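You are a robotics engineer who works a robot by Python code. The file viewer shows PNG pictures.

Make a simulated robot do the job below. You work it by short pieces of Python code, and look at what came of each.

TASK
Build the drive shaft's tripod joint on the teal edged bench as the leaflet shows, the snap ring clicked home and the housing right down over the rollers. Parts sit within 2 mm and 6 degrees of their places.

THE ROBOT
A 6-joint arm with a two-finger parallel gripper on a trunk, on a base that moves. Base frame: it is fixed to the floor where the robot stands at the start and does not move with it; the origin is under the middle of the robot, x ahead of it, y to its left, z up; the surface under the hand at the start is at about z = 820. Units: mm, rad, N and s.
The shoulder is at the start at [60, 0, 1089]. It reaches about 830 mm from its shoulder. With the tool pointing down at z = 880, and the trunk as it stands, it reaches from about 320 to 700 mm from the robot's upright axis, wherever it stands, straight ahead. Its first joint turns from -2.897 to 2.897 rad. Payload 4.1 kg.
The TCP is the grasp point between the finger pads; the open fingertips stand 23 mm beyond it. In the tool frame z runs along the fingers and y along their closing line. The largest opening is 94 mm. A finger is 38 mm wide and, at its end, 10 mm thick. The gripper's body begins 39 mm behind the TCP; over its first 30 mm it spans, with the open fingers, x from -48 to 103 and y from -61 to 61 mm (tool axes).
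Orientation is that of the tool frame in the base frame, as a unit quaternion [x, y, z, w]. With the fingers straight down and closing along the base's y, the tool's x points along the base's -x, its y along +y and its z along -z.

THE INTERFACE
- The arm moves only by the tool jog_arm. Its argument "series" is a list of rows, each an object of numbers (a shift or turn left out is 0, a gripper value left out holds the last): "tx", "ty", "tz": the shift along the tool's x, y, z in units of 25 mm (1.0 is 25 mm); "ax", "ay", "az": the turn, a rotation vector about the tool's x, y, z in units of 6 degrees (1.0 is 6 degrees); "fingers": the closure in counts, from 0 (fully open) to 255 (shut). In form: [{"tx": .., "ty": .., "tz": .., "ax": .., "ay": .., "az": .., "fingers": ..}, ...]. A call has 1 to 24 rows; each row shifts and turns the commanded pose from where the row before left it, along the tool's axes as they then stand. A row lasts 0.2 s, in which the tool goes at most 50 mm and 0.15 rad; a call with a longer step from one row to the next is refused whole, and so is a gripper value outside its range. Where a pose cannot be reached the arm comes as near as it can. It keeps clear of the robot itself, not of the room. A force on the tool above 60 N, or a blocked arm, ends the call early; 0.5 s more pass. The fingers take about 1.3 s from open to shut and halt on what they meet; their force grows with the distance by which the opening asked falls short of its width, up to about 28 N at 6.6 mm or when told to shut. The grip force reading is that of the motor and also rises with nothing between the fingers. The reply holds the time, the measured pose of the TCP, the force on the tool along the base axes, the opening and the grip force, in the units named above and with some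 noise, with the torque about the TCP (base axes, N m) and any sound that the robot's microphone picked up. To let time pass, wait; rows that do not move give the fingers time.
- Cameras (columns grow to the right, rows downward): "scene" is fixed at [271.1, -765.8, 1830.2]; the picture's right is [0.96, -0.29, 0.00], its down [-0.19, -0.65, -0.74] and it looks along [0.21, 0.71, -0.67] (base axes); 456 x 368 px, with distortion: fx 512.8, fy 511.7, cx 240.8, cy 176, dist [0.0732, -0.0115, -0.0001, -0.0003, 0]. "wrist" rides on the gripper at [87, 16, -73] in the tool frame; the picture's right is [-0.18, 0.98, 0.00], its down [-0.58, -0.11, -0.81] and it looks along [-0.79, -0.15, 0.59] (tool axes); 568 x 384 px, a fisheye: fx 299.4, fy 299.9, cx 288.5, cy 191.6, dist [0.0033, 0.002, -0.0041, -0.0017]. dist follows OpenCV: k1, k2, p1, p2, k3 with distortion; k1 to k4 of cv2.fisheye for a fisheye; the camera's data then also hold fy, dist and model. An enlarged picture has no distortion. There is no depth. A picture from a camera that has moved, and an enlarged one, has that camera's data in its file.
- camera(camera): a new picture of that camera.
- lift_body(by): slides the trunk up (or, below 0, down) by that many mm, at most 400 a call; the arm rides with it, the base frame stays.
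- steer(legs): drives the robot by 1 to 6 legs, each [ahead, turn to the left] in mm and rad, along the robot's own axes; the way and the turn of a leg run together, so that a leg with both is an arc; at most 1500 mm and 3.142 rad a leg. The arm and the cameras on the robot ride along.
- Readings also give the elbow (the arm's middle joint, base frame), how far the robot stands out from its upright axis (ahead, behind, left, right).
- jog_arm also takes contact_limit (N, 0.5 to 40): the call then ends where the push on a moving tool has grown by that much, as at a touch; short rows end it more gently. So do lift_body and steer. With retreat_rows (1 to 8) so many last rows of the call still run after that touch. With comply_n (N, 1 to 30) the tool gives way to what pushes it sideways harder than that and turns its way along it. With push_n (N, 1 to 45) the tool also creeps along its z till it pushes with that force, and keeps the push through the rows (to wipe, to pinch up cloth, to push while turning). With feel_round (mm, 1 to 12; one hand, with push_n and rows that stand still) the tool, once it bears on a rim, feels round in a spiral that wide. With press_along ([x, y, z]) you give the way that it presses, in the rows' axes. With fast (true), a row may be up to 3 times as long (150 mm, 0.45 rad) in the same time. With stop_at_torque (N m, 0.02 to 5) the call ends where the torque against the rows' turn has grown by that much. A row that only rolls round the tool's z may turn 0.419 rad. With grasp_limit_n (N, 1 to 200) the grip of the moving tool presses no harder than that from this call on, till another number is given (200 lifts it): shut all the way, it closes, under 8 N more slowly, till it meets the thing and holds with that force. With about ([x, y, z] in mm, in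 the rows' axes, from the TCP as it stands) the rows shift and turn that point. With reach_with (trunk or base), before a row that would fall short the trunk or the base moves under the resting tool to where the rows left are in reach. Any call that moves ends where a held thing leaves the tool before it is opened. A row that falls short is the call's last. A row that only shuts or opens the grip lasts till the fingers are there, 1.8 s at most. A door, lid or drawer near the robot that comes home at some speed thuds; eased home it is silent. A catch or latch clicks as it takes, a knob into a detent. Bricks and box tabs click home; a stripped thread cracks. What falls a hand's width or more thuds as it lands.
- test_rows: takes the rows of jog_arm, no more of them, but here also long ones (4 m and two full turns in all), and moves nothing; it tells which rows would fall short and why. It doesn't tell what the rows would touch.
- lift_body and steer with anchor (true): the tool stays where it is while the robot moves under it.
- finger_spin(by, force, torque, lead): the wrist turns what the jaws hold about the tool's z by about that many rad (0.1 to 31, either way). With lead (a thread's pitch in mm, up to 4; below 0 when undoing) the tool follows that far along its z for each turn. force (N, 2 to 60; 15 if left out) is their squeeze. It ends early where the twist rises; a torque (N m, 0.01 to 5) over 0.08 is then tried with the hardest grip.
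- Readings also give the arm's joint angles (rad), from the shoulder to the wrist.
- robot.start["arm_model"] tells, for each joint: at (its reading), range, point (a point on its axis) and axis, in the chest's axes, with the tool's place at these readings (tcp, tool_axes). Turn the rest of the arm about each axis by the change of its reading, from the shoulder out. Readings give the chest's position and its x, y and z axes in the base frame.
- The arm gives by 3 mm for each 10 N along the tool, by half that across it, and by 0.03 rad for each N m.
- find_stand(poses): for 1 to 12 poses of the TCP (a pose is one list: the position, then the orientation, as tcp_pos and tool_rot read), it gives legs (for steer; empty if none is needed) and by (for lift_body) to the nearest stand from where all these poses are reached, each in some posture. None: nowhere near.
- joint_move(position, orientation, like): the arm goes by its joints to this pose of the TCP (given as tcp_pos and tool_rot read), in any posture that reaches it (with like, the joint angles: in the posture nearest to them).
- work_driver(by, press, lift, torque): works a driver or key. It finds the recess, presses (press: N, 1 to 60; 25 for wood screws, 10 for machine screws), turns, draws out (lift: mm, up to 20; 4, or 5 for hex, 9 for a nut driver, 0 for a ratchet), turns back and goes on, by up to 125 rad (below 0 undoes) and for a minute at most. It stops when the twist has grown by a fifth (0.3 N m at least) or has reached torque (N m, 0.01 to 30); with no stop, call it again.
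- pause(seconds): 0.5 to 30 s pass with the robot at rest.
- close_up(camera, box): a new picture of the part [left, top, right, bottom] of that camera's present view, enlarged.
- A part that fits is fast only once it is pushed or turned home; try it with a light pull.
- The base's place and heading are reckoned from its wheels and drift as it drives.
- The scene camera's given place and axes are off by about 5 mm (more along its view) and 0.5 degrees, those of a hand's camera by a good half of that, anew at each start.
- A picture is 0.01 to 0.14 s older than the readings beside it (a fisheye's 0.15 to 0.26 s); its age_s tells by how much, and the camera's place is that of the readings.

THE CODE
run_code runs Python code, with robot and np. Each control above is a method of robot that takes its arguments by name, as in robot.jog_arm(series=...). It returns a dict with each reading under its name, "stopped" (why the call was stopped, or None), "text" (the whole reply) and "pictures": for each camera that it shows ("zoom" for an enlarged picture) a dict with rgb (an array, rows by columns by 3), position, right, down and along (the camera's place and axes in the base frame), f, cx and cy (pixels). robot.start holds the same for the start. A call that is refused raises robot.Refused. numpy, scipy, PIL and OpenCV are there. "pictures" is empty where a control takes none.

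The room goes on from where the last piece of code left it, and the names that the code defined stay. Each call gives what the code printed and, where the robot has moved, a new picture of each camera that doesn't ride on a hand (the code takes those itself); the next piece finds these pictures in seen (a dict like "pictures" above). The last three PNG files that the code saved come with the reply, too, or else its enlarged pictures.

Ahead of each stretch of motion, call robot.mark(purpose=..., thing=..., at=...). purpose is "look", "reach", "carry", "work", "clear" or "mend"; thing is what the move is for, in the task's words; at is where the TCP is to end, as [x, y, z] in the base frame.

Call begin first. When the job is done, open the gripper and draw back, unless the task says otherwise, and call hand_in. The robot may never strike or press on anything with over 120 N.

Request:
begin()

```text
The code runs in /workdir/runs/start0.
time: 0.0
tcp_pos: [366.4, 223.4, 1217.7]
tool_rot: [0.001, 1.0, 0.0, 0.0]
ft_force: [0.2, 0.9, 0.2]
moment: [0.01, -0.03, -0.01]
width: 93.7
gripper_force: 0.1
joint angles: [-0.63, 0.014, 0.0, 1.682, 0.0, 1.445, 0.63]
elbow: [94.0, 21.2, 1402.7]
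trunk travel left (down, up): [-519.0, 71.0]
robot x, y, heading: [2.6, 1.6, -0.002]
stands out: [418.0, 255.0, 285.0, 268.0]
chest position: [-0.7, 0.4, 1089.9]
chest axes: [[1.0, 0.0, 0.0], [0.0, 1.0, -0.0001], [0.0, 0.0001, 1.0]]
at 0 s; pictures: scene
```

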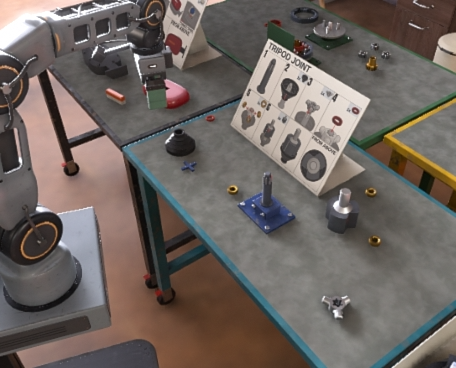

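```python
from PIL import Image
import json
print({k:v for k,v in robot.start.items() if k not in('pictures',)})
def save(p,name,scale=1):
    im=Image.fromarray(np.asarray(p['rgb']).astype(np.uint8))
    if scale!=1: im=im.resize((int(im.width*scale),int(im.height*scale)),Image.LANCZOS)
    im.save(name)
r=robot.close_up(camera='scene',box=[225,30,385,200])
p=r['pictures']['zoom']; print(p['rgb'].shape,{k:v for k,v in p.items() if k!='rgb'})
save(p,'leaf.png')
r=robot.camera(camera='wrist'); save(r['pictures']['wrist'],'w.png',2)
print({k:v for k,v in r['pictures']['wrist'].items() if k!='rgb'})
```

```text
{'stopped': None, 'text': 'time: 0.0\ntcp_pos: [366.4, 223.4, 1217.7]\ntool_rot: [0.001, 1.0, 0.0, 0.0]\nft_force: [0.2, 0.9, 0.2]\nmoment: [0.01, -0.03, -0.01]\nwidth: 93.7\ngripper_force: 0.1\njoint angles: [-0.63, 0.014, 0.0, 1.682, 0.0, 1.445, 0.63]\nelbow: [94.0, 21.2, 1402.7]\ntrunk travel left (down, up): [-519.0, 71.0]\nrobot x, y, heading: [2.6, 1.6, -0.002]\nstands out: [418.0, 255.0, 285.0, 268.0]\nchest position: [-0.7, 0.4, 1089.9]\nchest axes: [[1.0, 0.0, 0.0], [0.0, 1.0, -0.0001], [0.0, 0.0001, 1.0]]', 'time': 0.0, 'tcp_pos': [366.4, 223.4, 1217.7], 'tool_rot': [0.001, 1.0, 0.0, 0.0], 'ft_force': [0.2, 0.9, 0.2], 'moment': [0.01, -0.03, -0.01], 'width': 93.7, 'gripper_force': 0.1, 'joint angles': [-0.63, 0.014, 0.0, 1.682, 0.0, 1.445, 0.63], 'elbow': [94.0, 21.2, 1402.7], 'trunk travel left (down, up)': [-519.0, 71.0], 'robot x, y, heading': [2.6, 1.6, -0.002], 'stands out': [418.0, 255.0, 285.0, 268.0], 'chest position': [-0.7, 0.4, 1089.9], 'chest axes': [[1.0, 0.0, 0.0], [0.0, 1.0, -0.0001], [0.0, 0.0001, 1.0]], 'arm_model': {'at': [-0.63024, 0.01396, 0.0, 1.68232, 0.0, 1.44531, 0.63024], 'range': [[-2.86234, 2.86234], [-1.46608, 2.05949], [0.0, 0.0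], [0.03491, 2.56563], [-2.86234, 2.86234], [-2.00713, 2.00713], [-3.00197, 3.00197]], 'point': [[60.0, -0.1, -160.8], [60.0, -0.1, 0.1], [61.1, 0.7, 93.7], [92.8, 23.8, 311.7], [182.9, 89.5, 334.2], [366.5, 223.4, 305.5], [366.5, 223.4, 235.5]], 'axis': [[0.0, 0.0001, -1.0], [-0.5893, 0.8079, 0.0001], [0.0, 0.0, 0.0], [-0.5893, 0.8079, 0.0001], [0.8016, 0.5847, -0.125], [-0.5893, 0.8079, 0.0001], [0.0001, 0.0001, -1.0]], 'slides': [False, False, False, False, False, False, False], 'tcp': [366.5, 223.4, 128.5], 'tool_axes': [[-1.0, 0.0001, -0.0001], [0.0001, 1.0, 0.0001], [0.0001, 0.0001, -1.0]]}}
(373, 456, 3) {'position': array([ 271.1, -765.8, 1830.2]), 'right': array([ 0.9579, -0.2872,  0.    ]), 'down': array([-0.1935, -0.6456, -0.7387]), 'along': array([ 0.2121,  0.7076, -0.674 ]), 'f': 1127.5, 'cx': 87.6, 'cy': 319.6, 'age_s': 0.036}
{'position': array([ 278.4,  238. , 1289.8]), 'right': array([ 1.839e-01,  9.830e-01, -3.000e-04]), 'down': array([ 0.5811, -0.1085,  0.8066]), 'along': array([ 0.7928, -0.1485, -0.5911]), 'f': 299.4, 'cx': 288.5, 'cy': 191.6, 'fy': 299.9, 'dist': array([ 0.0033,  0.002 , -0.0041, -0.0017]), 'model': 'fisheye', 'age_s': 0.17}
at 0 s; pictures: leaf.png, w.png
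```

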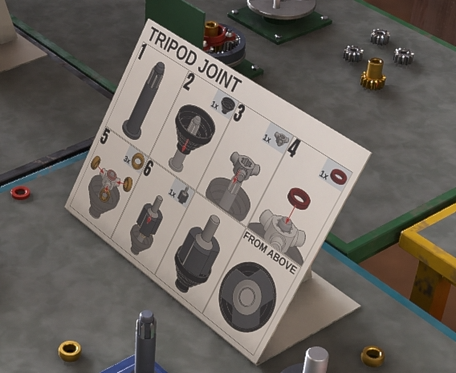

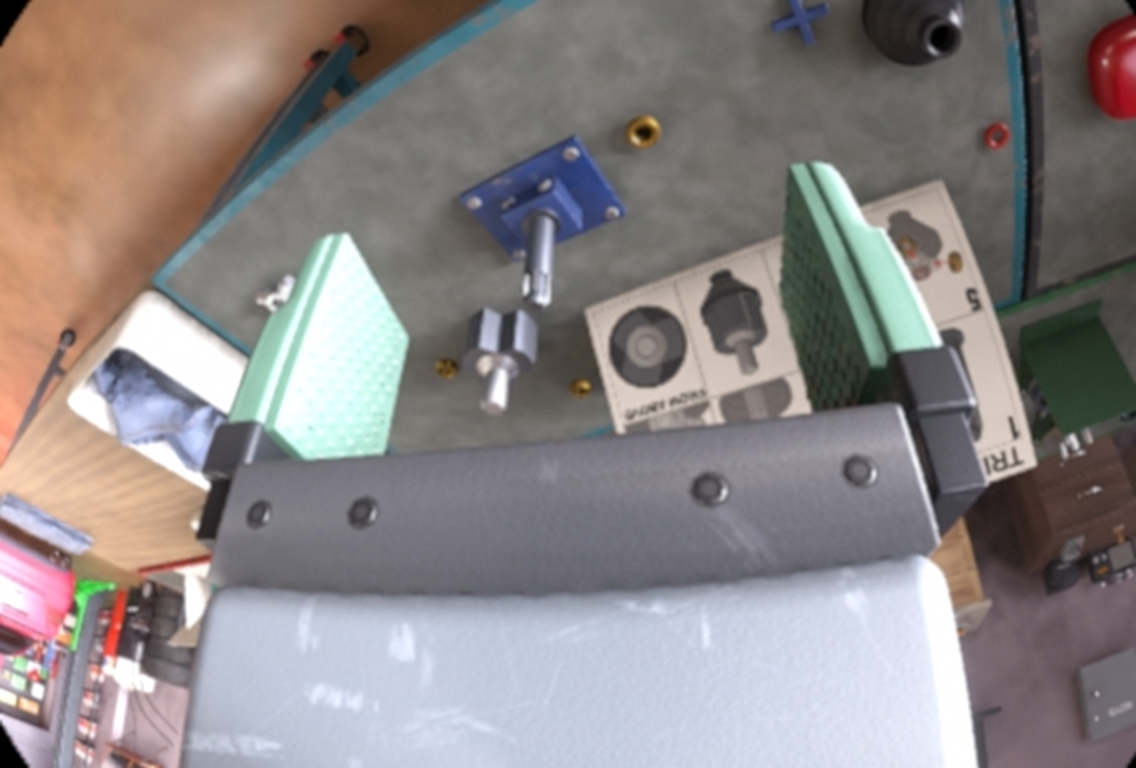

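```python
def zoom(cam,box,name=None,scale=2):
    r=robot.close_up(camera=cam,box=[float(b) for b in box]); p=r['pictures']['zoom']
    if name: save(p,name,scale)
    return p
zoom('scene',[245,40,315,110],'a.png',2.5)
zoom('scene',[295,75,370,150],'b.png',2.5)
zoom('scene',[230,85,305,170],'c.png',2.5)
```

```text
at 0 s; pictures: a.png, b.png, c.png
```

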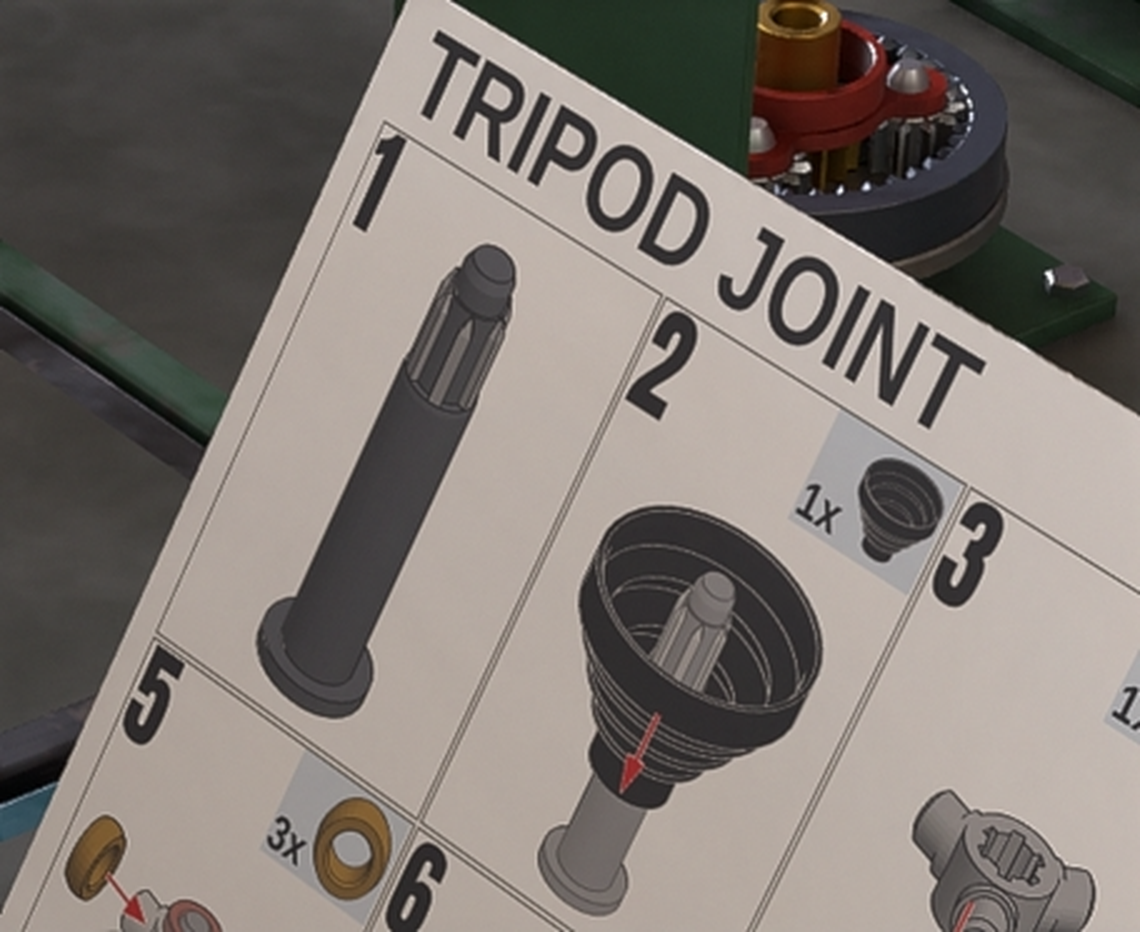

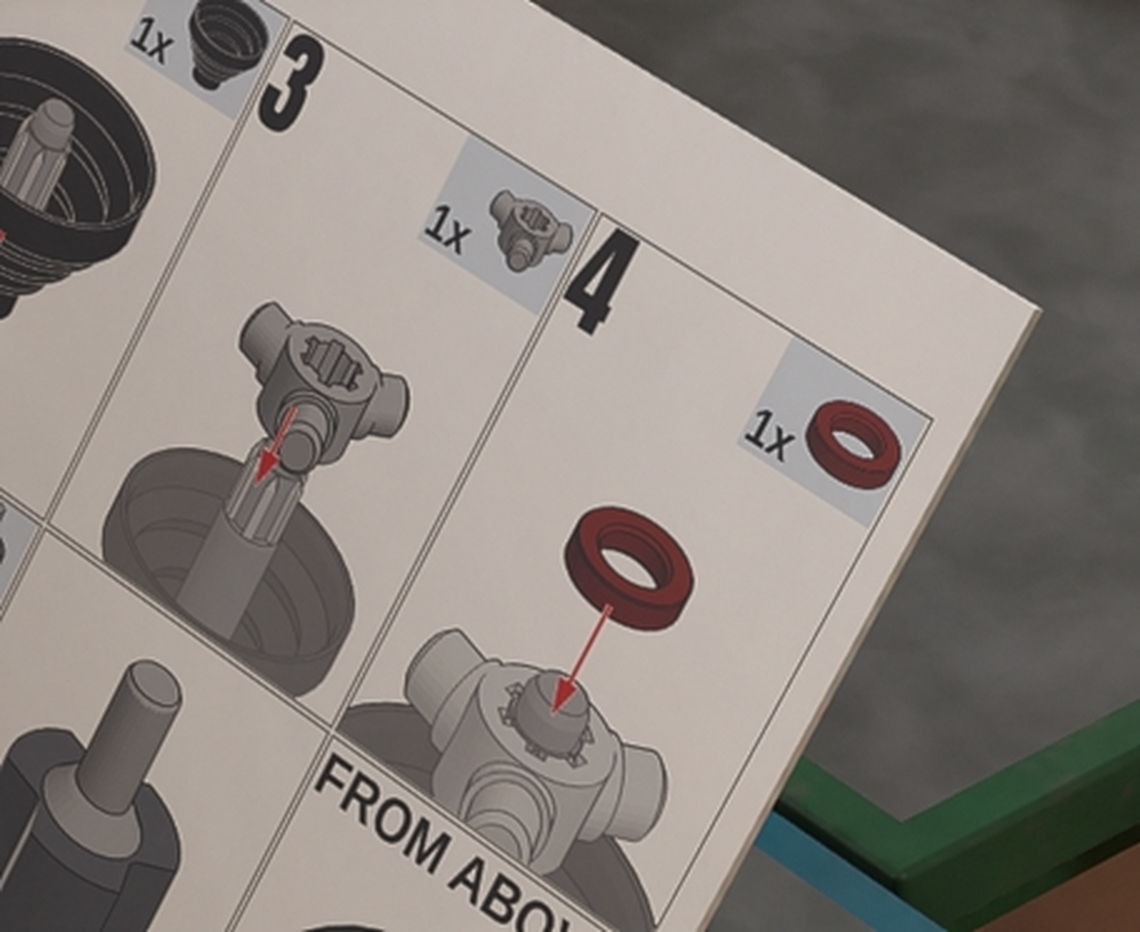

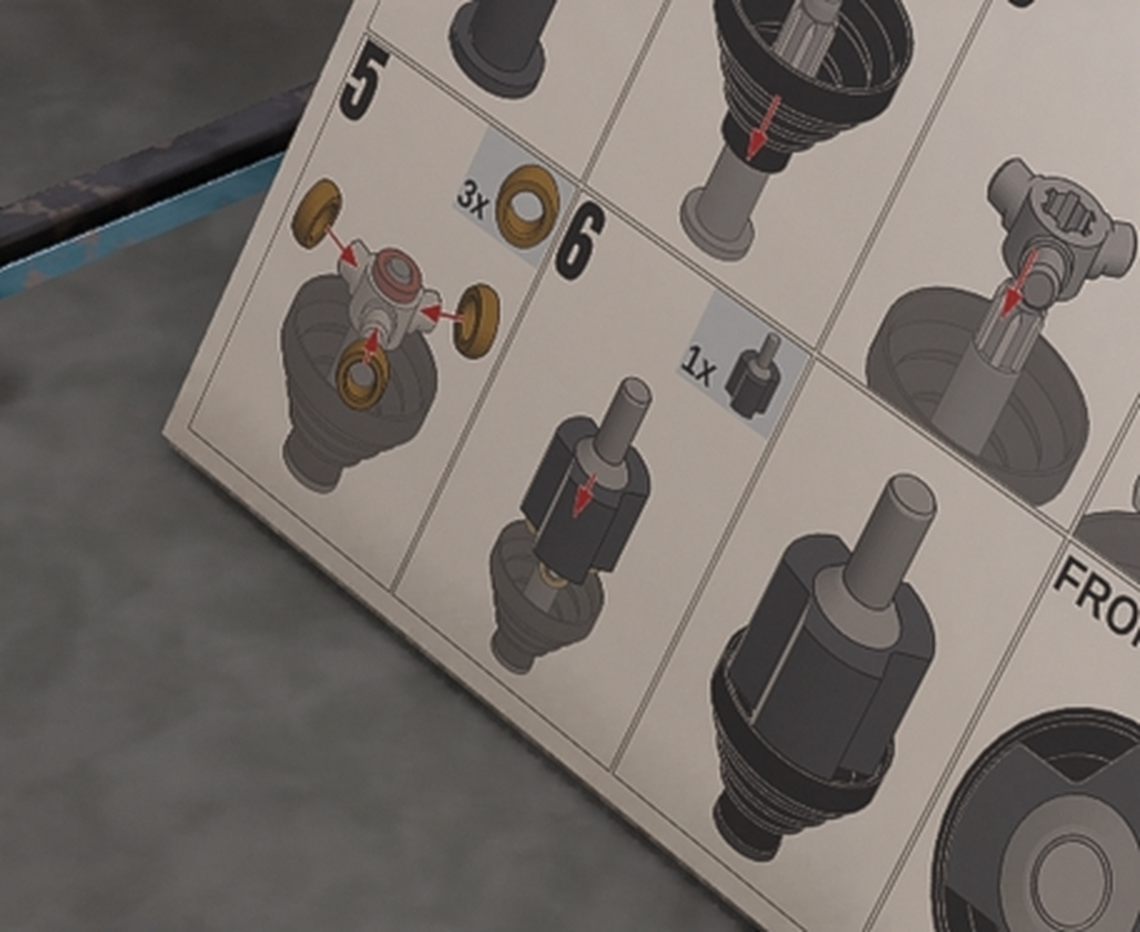

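```python
zoom('scene',[275,120,350,190],'a.png',2.5)
zoom('scene',[150,105,226,181],'b.png',2.5)
zoom('scene',[222,163,298,239],'c.png',2.5)
```

```text
at 0 s; pictures: a.png, b.png, c.png
```

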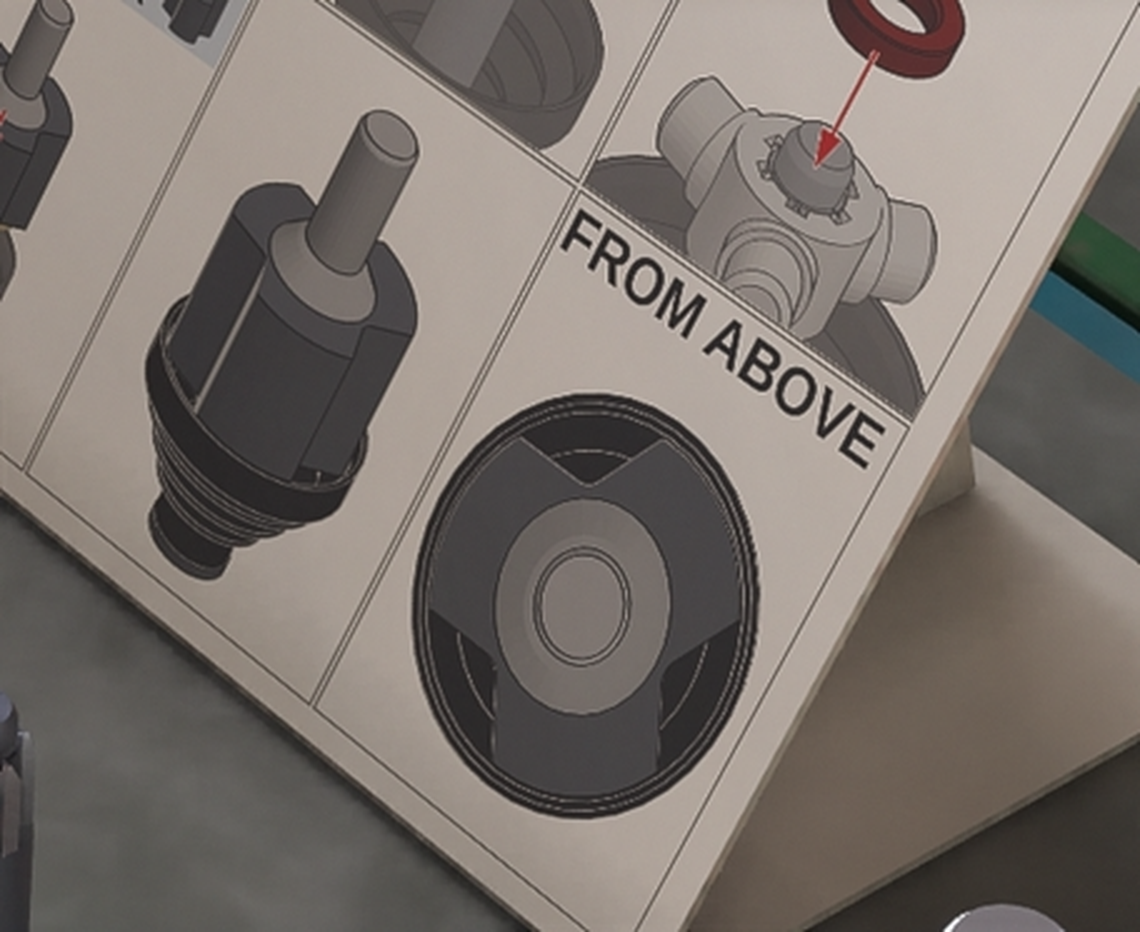

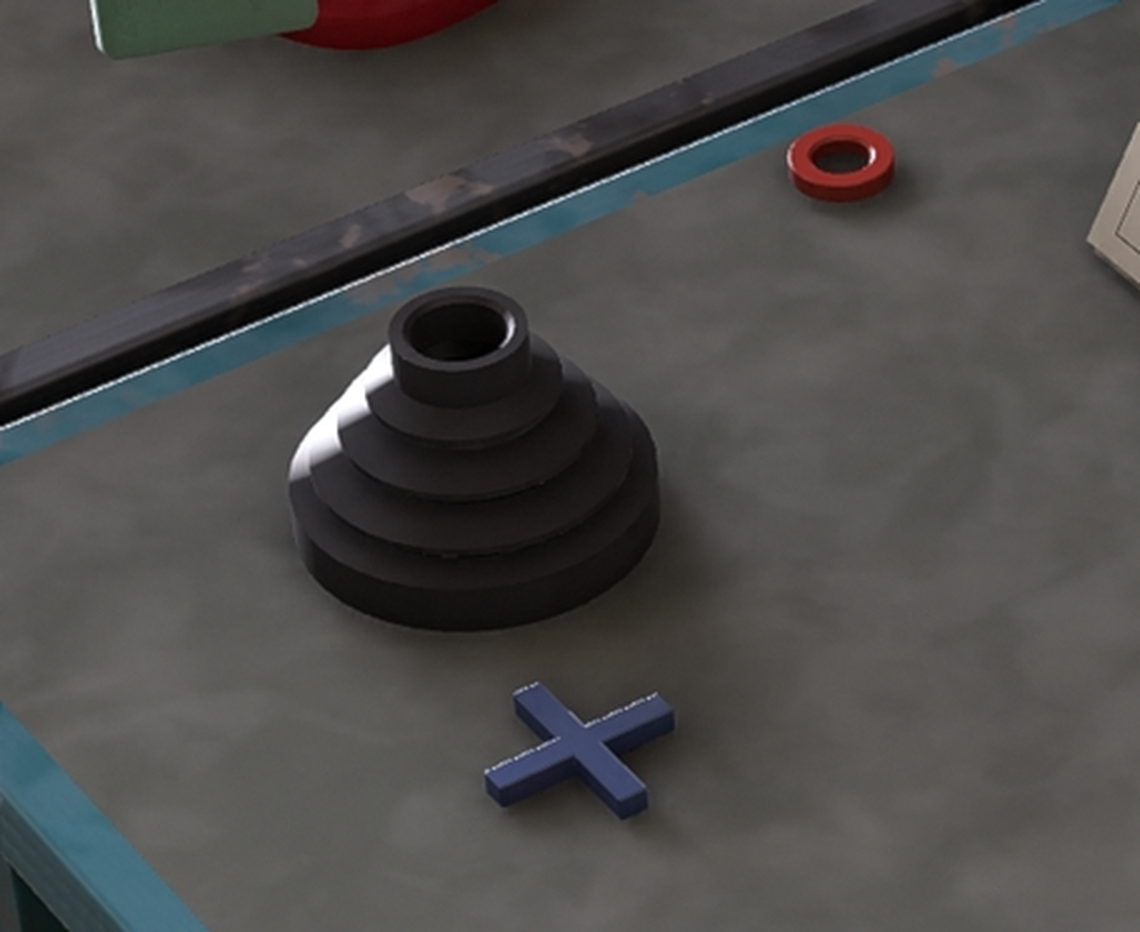

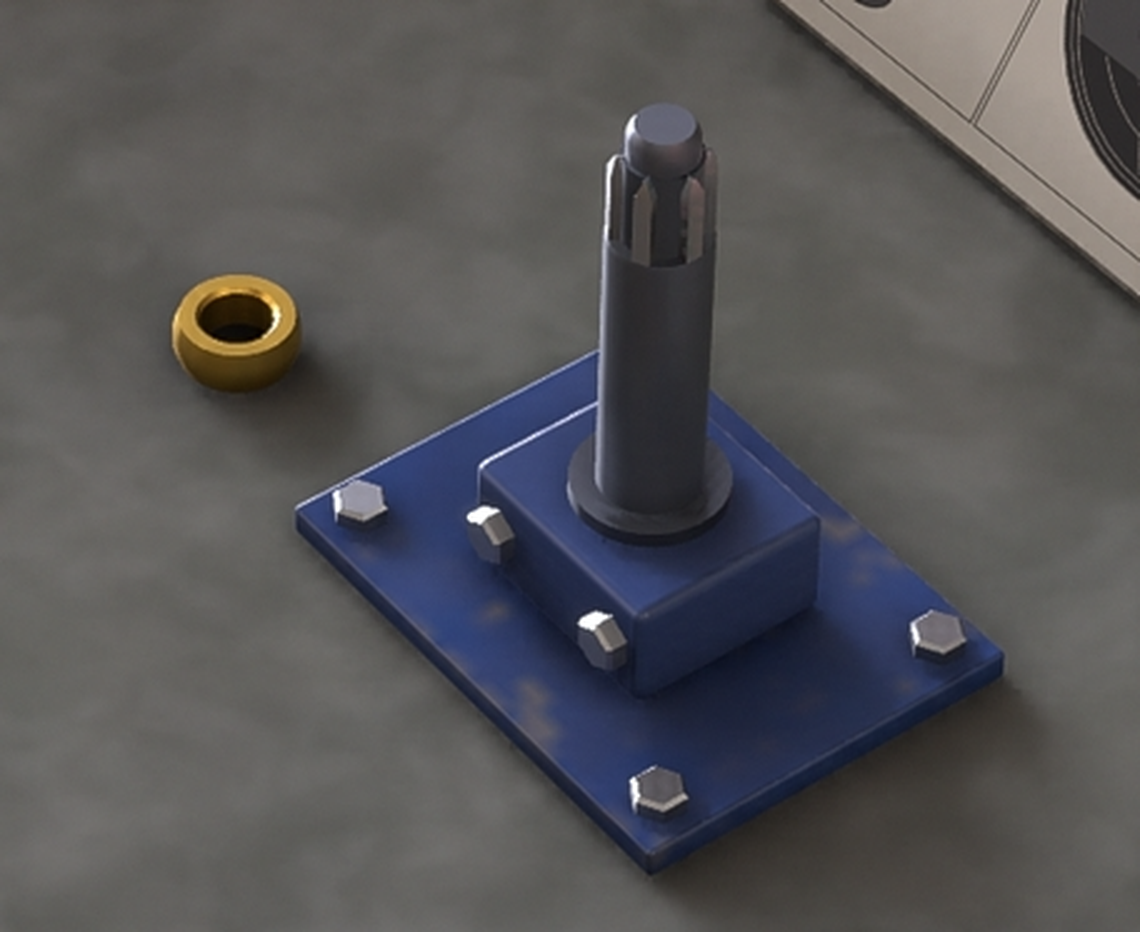

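```python
zoom('scene',[315,180,391,250],'a.png',2.5)
zoom('scene',[300,275,376,336],'b.png',2.5)
p=robot.camera(camera='scene')['pictures']['scene']; save(p,'c.png',2.5)
```

```text
at 0 s; pictures: a.png, b.png, c.png
```

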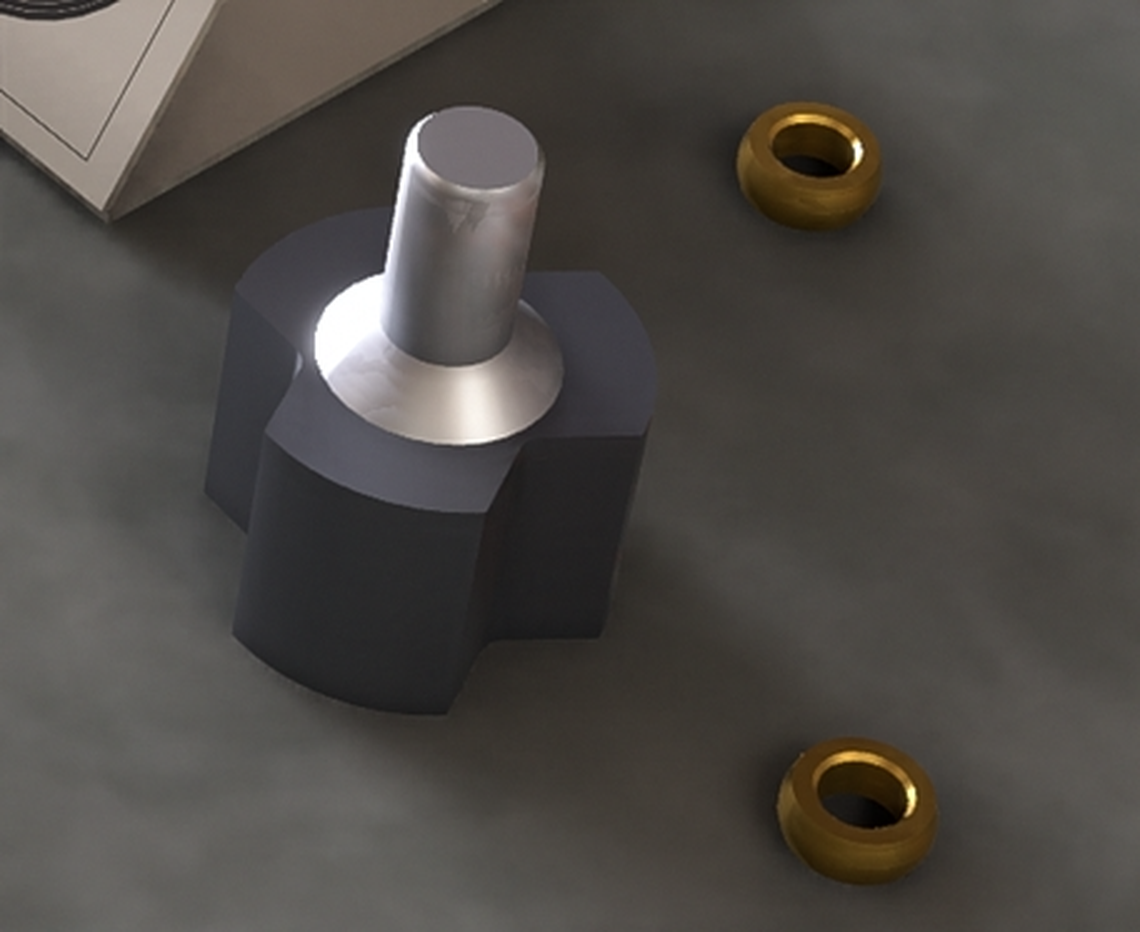

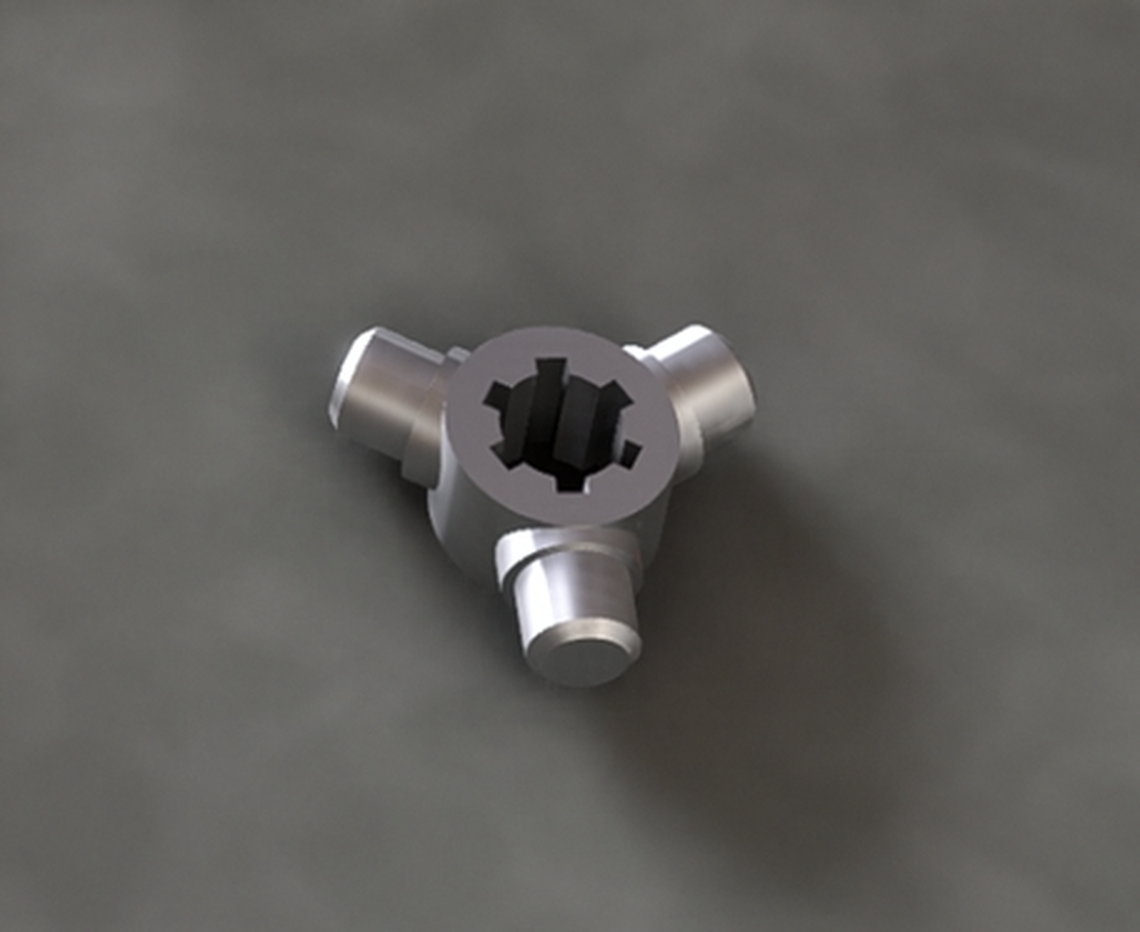

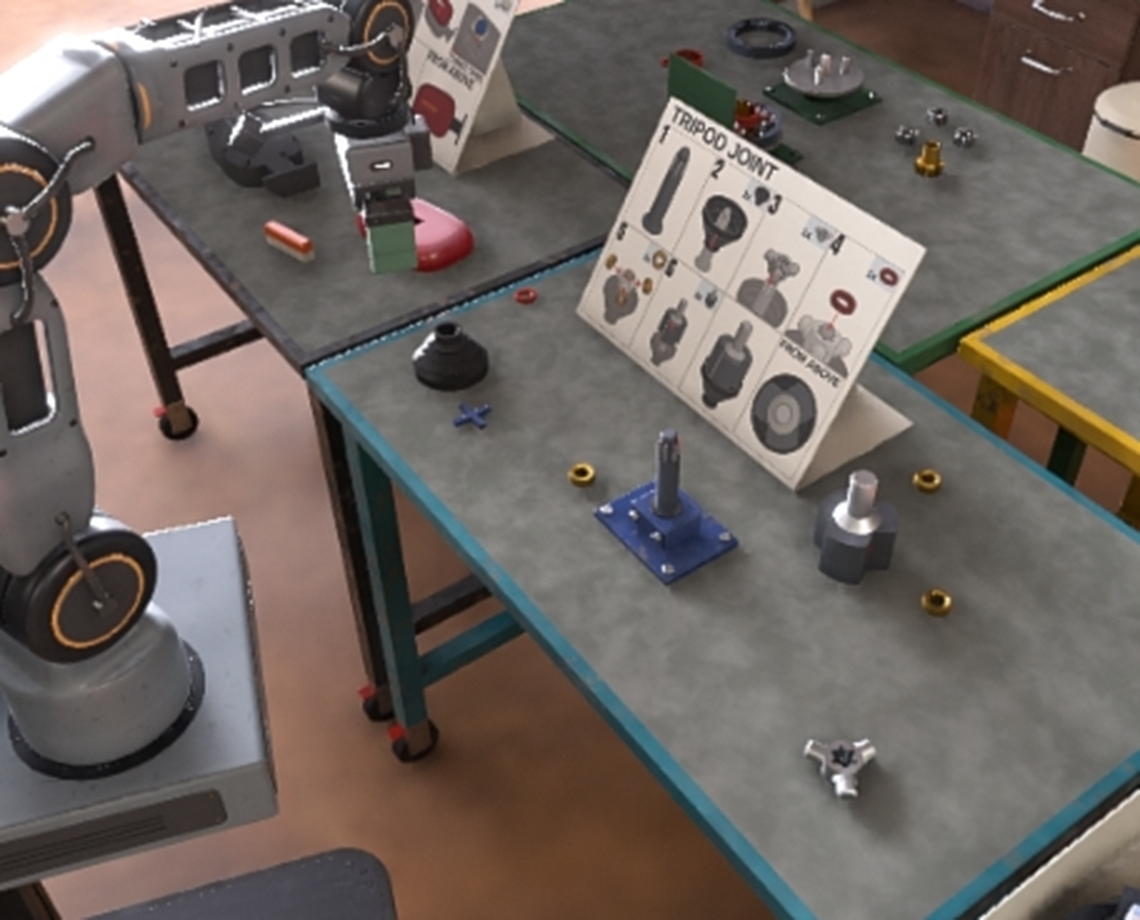

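```python
import cv2
from scipy.spatial.transform import Rotation as Rot
np.set_printoptions(precision=2,suppress=True,linewidth=150)
def ray(p,u,v):
    fx=p['f']; fy=p.get('fy',fx)
    x=(u-p['cx'])/fx; y=(v-p['cy'])/fy
    if 'dist' in p and p['dist'] is not None:
        K=np.array([[fx,0,p['cx']],[0,fy,p['cy']],[0,0,1.]])
        pt=np.array([[[u,v]]],float)
        if p.get('model')=='fisheye': x,y=cv2.fisheye.undistortPoints(pt,K,np.array(p['dist'],float))[0,0]
        else: x,y=cv2.undistortPoints(pt,K,np.array(p['dist'],float))[0,0]
    d=np.array(p['right'])*x+np.array(p['down'])*y+np.array(p['along'])
    return np.array(p['position'],float),d/np.linalg.norm(d)
def onz(p,u,v,z):
    o,d=ray(p,u,v); return o+d*(z-o[2])/d[2]
def proj(p,X):
    X=np.atleast_2d(np.array(X,float))-np.array(p['position'])
    c=np.stack([X@np.array(p['right']),X@np.array(p['down']),X@np.array(p['along'])],1)
    fx=p['f']; fy=p.get('fy',fx)
    K=np.array([[fx,0,p['cx']],[0,fy,p['cy']],[0,0,1.]])
    if 'dist' in p and p['dist'] is not None:
        if p.get('model')=='fisheye':
            r=np.hypot(c[:,0],c[:,1]); th=np.arctan2(r,c[:,2]); k=p['dist']
            td=th*(1+k[0]*th**2+k[1]*th**4+k[2]*th**6+k[3]*th**8)
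            return np.stack([p['cx']+fx*td*c[:,0]/r,p['cy']+fy*td*c[:,1]/r],1)
        return cv2.projectPoints(c,np.zeros(3),np.zeros(3),K,np.array(p['dist'],float))[0][:,0]
    return np.stack([p['cx']+fx*c[:,0]/c[:,2],p['cy']+fy*c[:,1]/c[:,2]],1)
def tri(rays):
    A=np.zeros((3,3));b=np.zeros(3)
    for o,d in rays:
        M=np.eye(3)-np.outer(d,d);A+=M;b+=M@o
    X=np.linalg.solve(A,b)
    return X,[float(np.linalg.norm(np.cross(X-o,d))) for o,d in rays]
S0=robot.camera(camera='scene')['pictures']['scene']
W0=robot.camera(camera='wrist')['pictures']['wrist']
print({k:v for k,v in S0.items() if k!='rgb'})
pts={'shaft_top':((668/2.5,434/2.5),(540/2,298/2)),'rollerA':((581/2.5,471/2.5),(643/2,133/2)),'ring':((526/2.5,295/2.5),(997/2,136/2)),
'boot_top':((447/2.5,327/2.5),(941/2,38/2)),'cross':((472/2.5,414/2.5),(800/2,18/2)),'house_top':((864/2.5,478/2.5),(492/2,407/2)),
'rollerB':((927/2.5,478/2.5),(581/2,389/2)),'rollerC':((937/2.5,599/2.5),(446/2,369/2))}
for k,(a,b) in pts.items():
    print(k,*tri([ray(S0,a[0]-.5,a[1]-.5),ray(W0,b[0]-.5,b[1]-.5)]))
print('spider',onz(S0,843/2.5,756/2.5,845))
for q in [(305,372),(795,918),(1138,765),(577,313),(797,490),(912,425)]: print(q,onz(S0,q[0]/2.5,q[1]/2.5,820))
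zoom('wrist',[220,60,330,170],'a.png',2)
zoom('wrist',[380,0,520,95],'b.png',2)
zoom('wrist',[210,140,310,215],'c.png',2)
```

```text
{'position': array([ 271.1, -765.8, 1830.2]), 'right': array([ 0.96, -0.29,  0.  ]), 'down': array([-0.19, -0.65, -0.74]), 'along': array([ 0.21,  0.71, -0.67]), 'f': 512.8, 'cx': 240.8, 'cy': 176.0, 'fy': 511.7, 'dist': array([ 0.07, -0.01, -0.  , -0.  ,  0.  ]), 'model': 'radial', 'age_s': 0.036}
shaft_top [612.11 145.15 952.96] [1.630620777221871, 1.6306207772217431]
rollerA [547.52 244.77 828.65] [0.32567572333149614, 0.3256757233316593]
ring [574.91 605.34 818.99] [1.250682573891472, 1.2506825738912637]
boot_top [446.93 482.61 881.13] [0.24536678795083763, 0.24536678795070052]
cross [453.06 384.7  821.89] [0.8894185722190195, 0.8894185722192539]
house_top [787.81  48.76 930.29] [2.12751218247746, 2.1275121824775582]
rollerB [915.55 123.72 825.58] [2.05582655909346, 2.0558265590935774]
rollerC [841.54 -39.9  825.47] [2.7976662978681546, 2.797666297867956]
spider [ 666.81 -194.98  845.  ]
(305, 372) [273.28 519.85 820.  ]
(795, 918) [ 573.26 -311.1   820.  ]
(1138, 765) [ 927.46 -262.35  820.  ]
(577, 313) [628.67 541.24 820.  ]
(797, 490) [774.19 152.37 820.  ]
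(912, 425) [946.81 214.93 820.  ]
at 0 s; pictures: a.png, b.png, c.png
```

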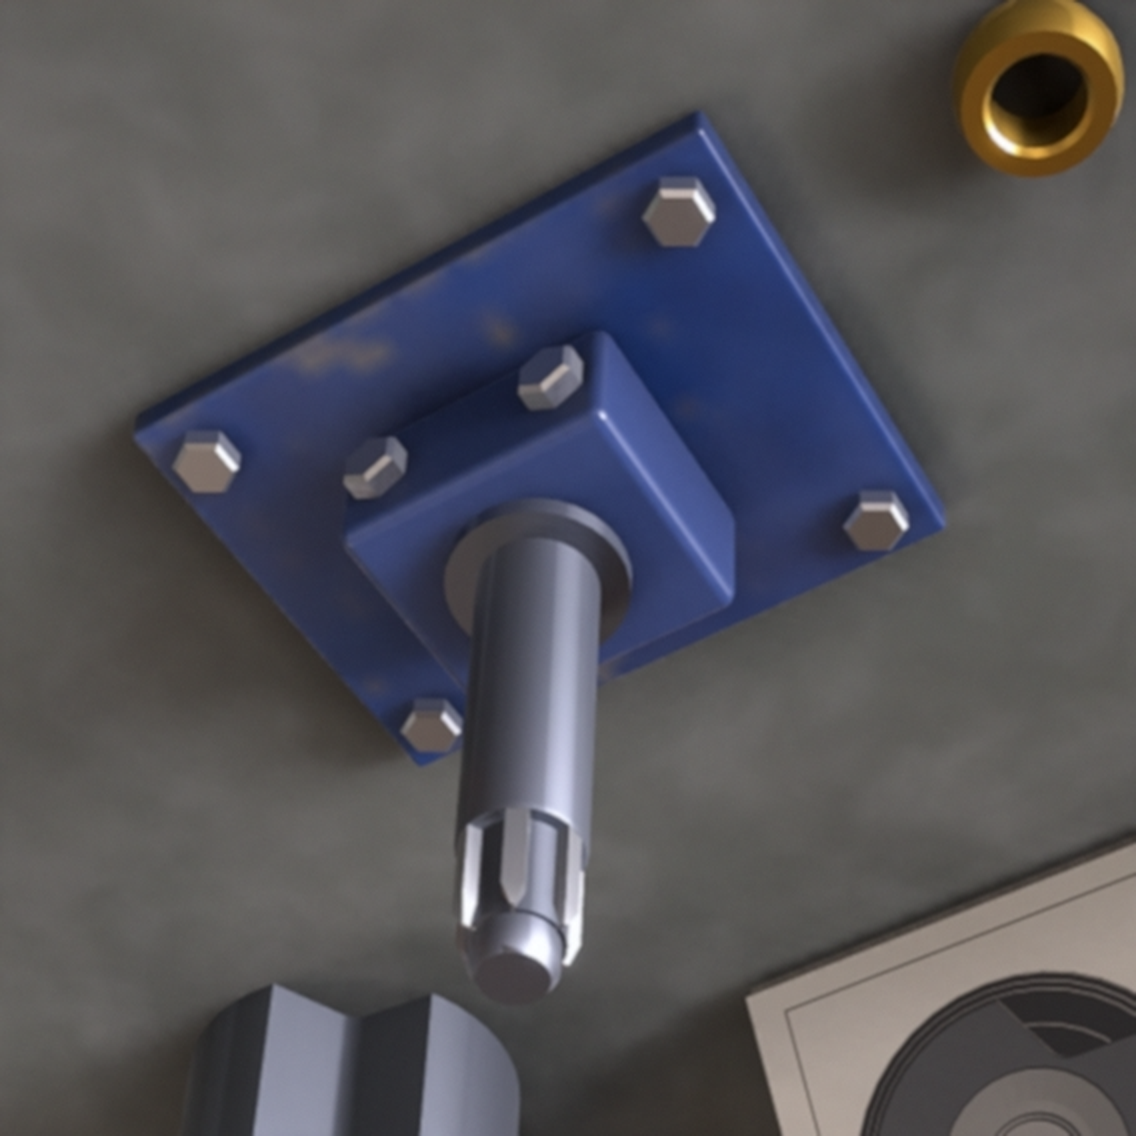

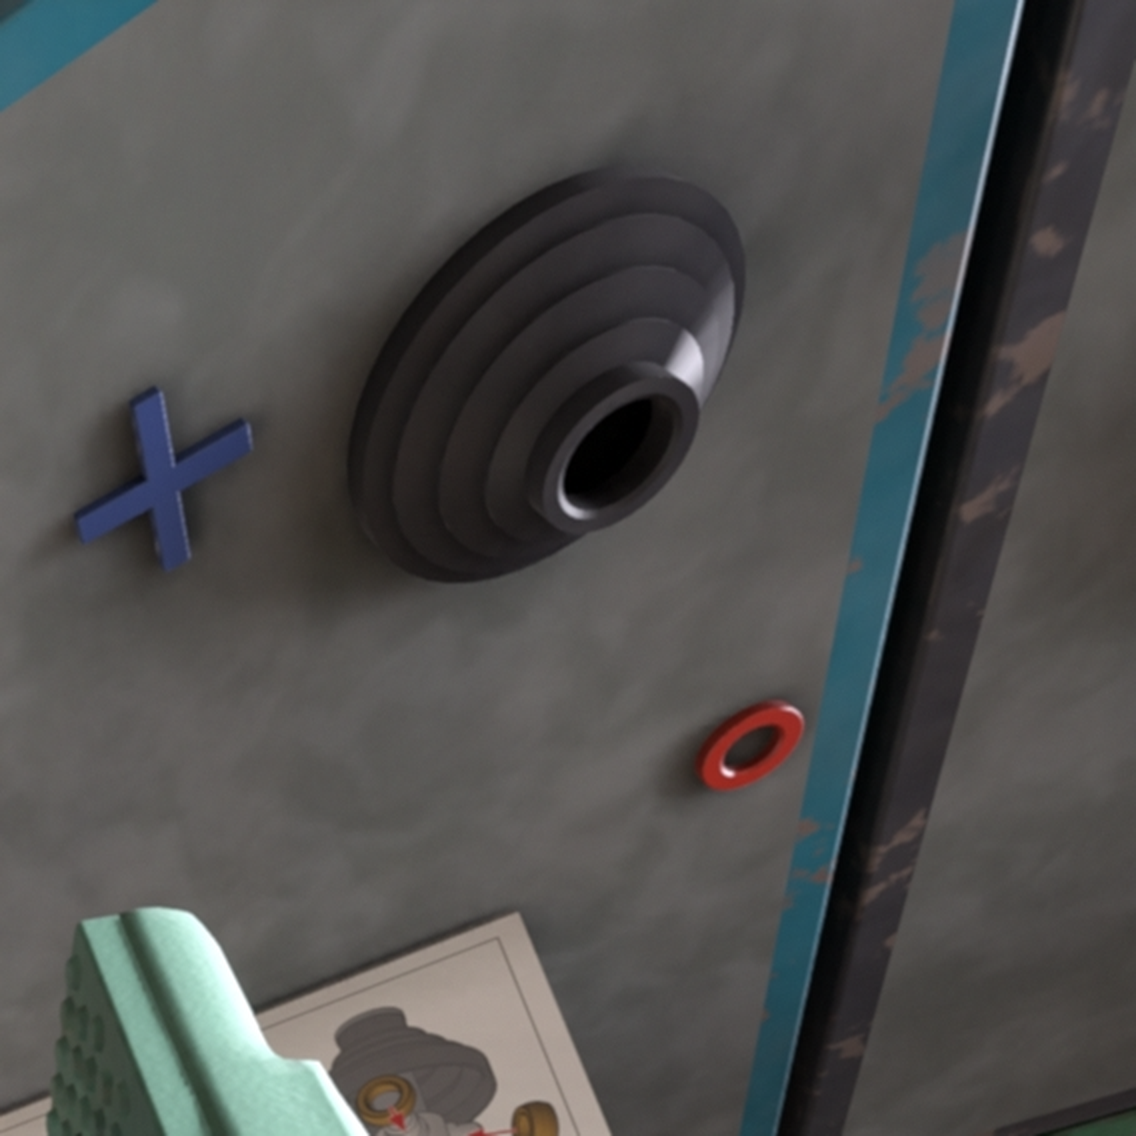

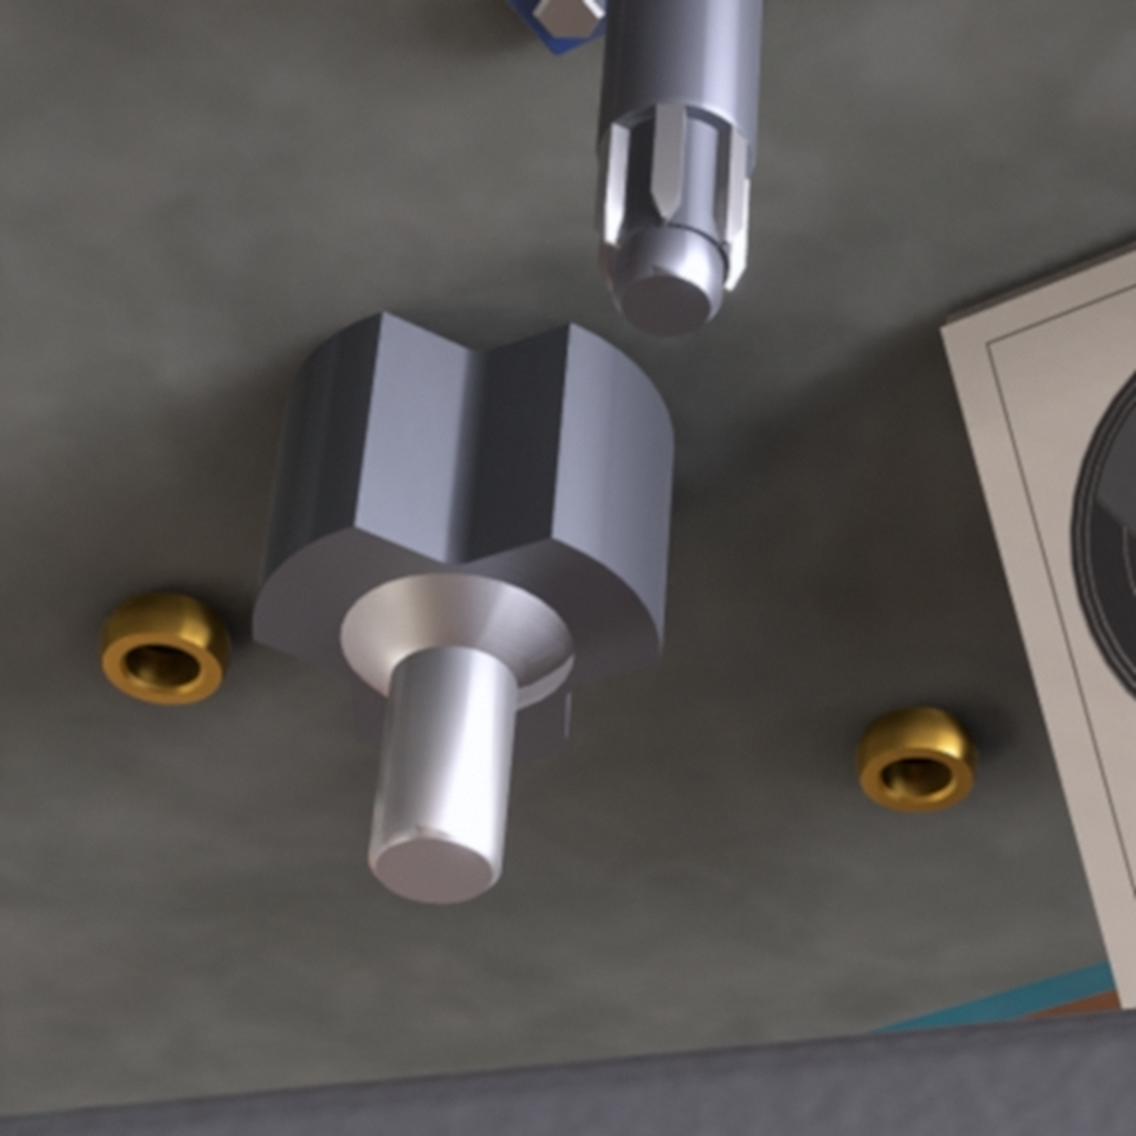

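```python
P={}
P['s_grip0']=zoom('scene',[100,10,200,120],'a.png',2.5)
P['s_body0']=zoom('scene',[0,170,240,368],'b.png',2.5)
P['s_fing0']=zoom('scene',[118,52,194,113],'c.png',2.5)
for k in P: print(k,P[k]['rgb'].shape,{a:b for a,b in P[k].items() if a!='rgb'})
import time
```

```text
s_grip0 (373, 456, 3) {'position': array([ 271.1, -765.8, 1830.2]), 'right': array([ 0.96, -0.29,  0.  ]), 'down': array([-0.19, -0.65, -0.74]), 'along': array([ 0.21,  0.71, -0.67]), 'f': 1748.1, 'cx': 535.4, 'cy': 562.4, 'age_s': 0.036}
s_body0 (373, 456, 3) {'position': array([ 271.1, -765.8, 1830.2]), 'right': array([ 0.96, -0.29,  0.  ]), 'down': array([-0.19, -0.65, -0.74]), 'along': array([ 0.21,  0.71, -0.67]), 'f': 972.0, 'cx': 450.3, 'cy': 11.3, 'age_s': 0.036}
s_fing0 (373, 456, 3) {'position': array([ 271.1, -765.8, 1830.2]), 'right': array([ 0.96, -0.29,  0.  ]), 'down': array([-0.19, -0.65, -0.74]), 'along': array([ 0.21,  0.71, -0.67]), 'f': 3091.6, 'cx': 736.3, 'cy': 748.4, 'age_s': 0.036}
at 0 s; pictures: a.png, b.png, c.png
```

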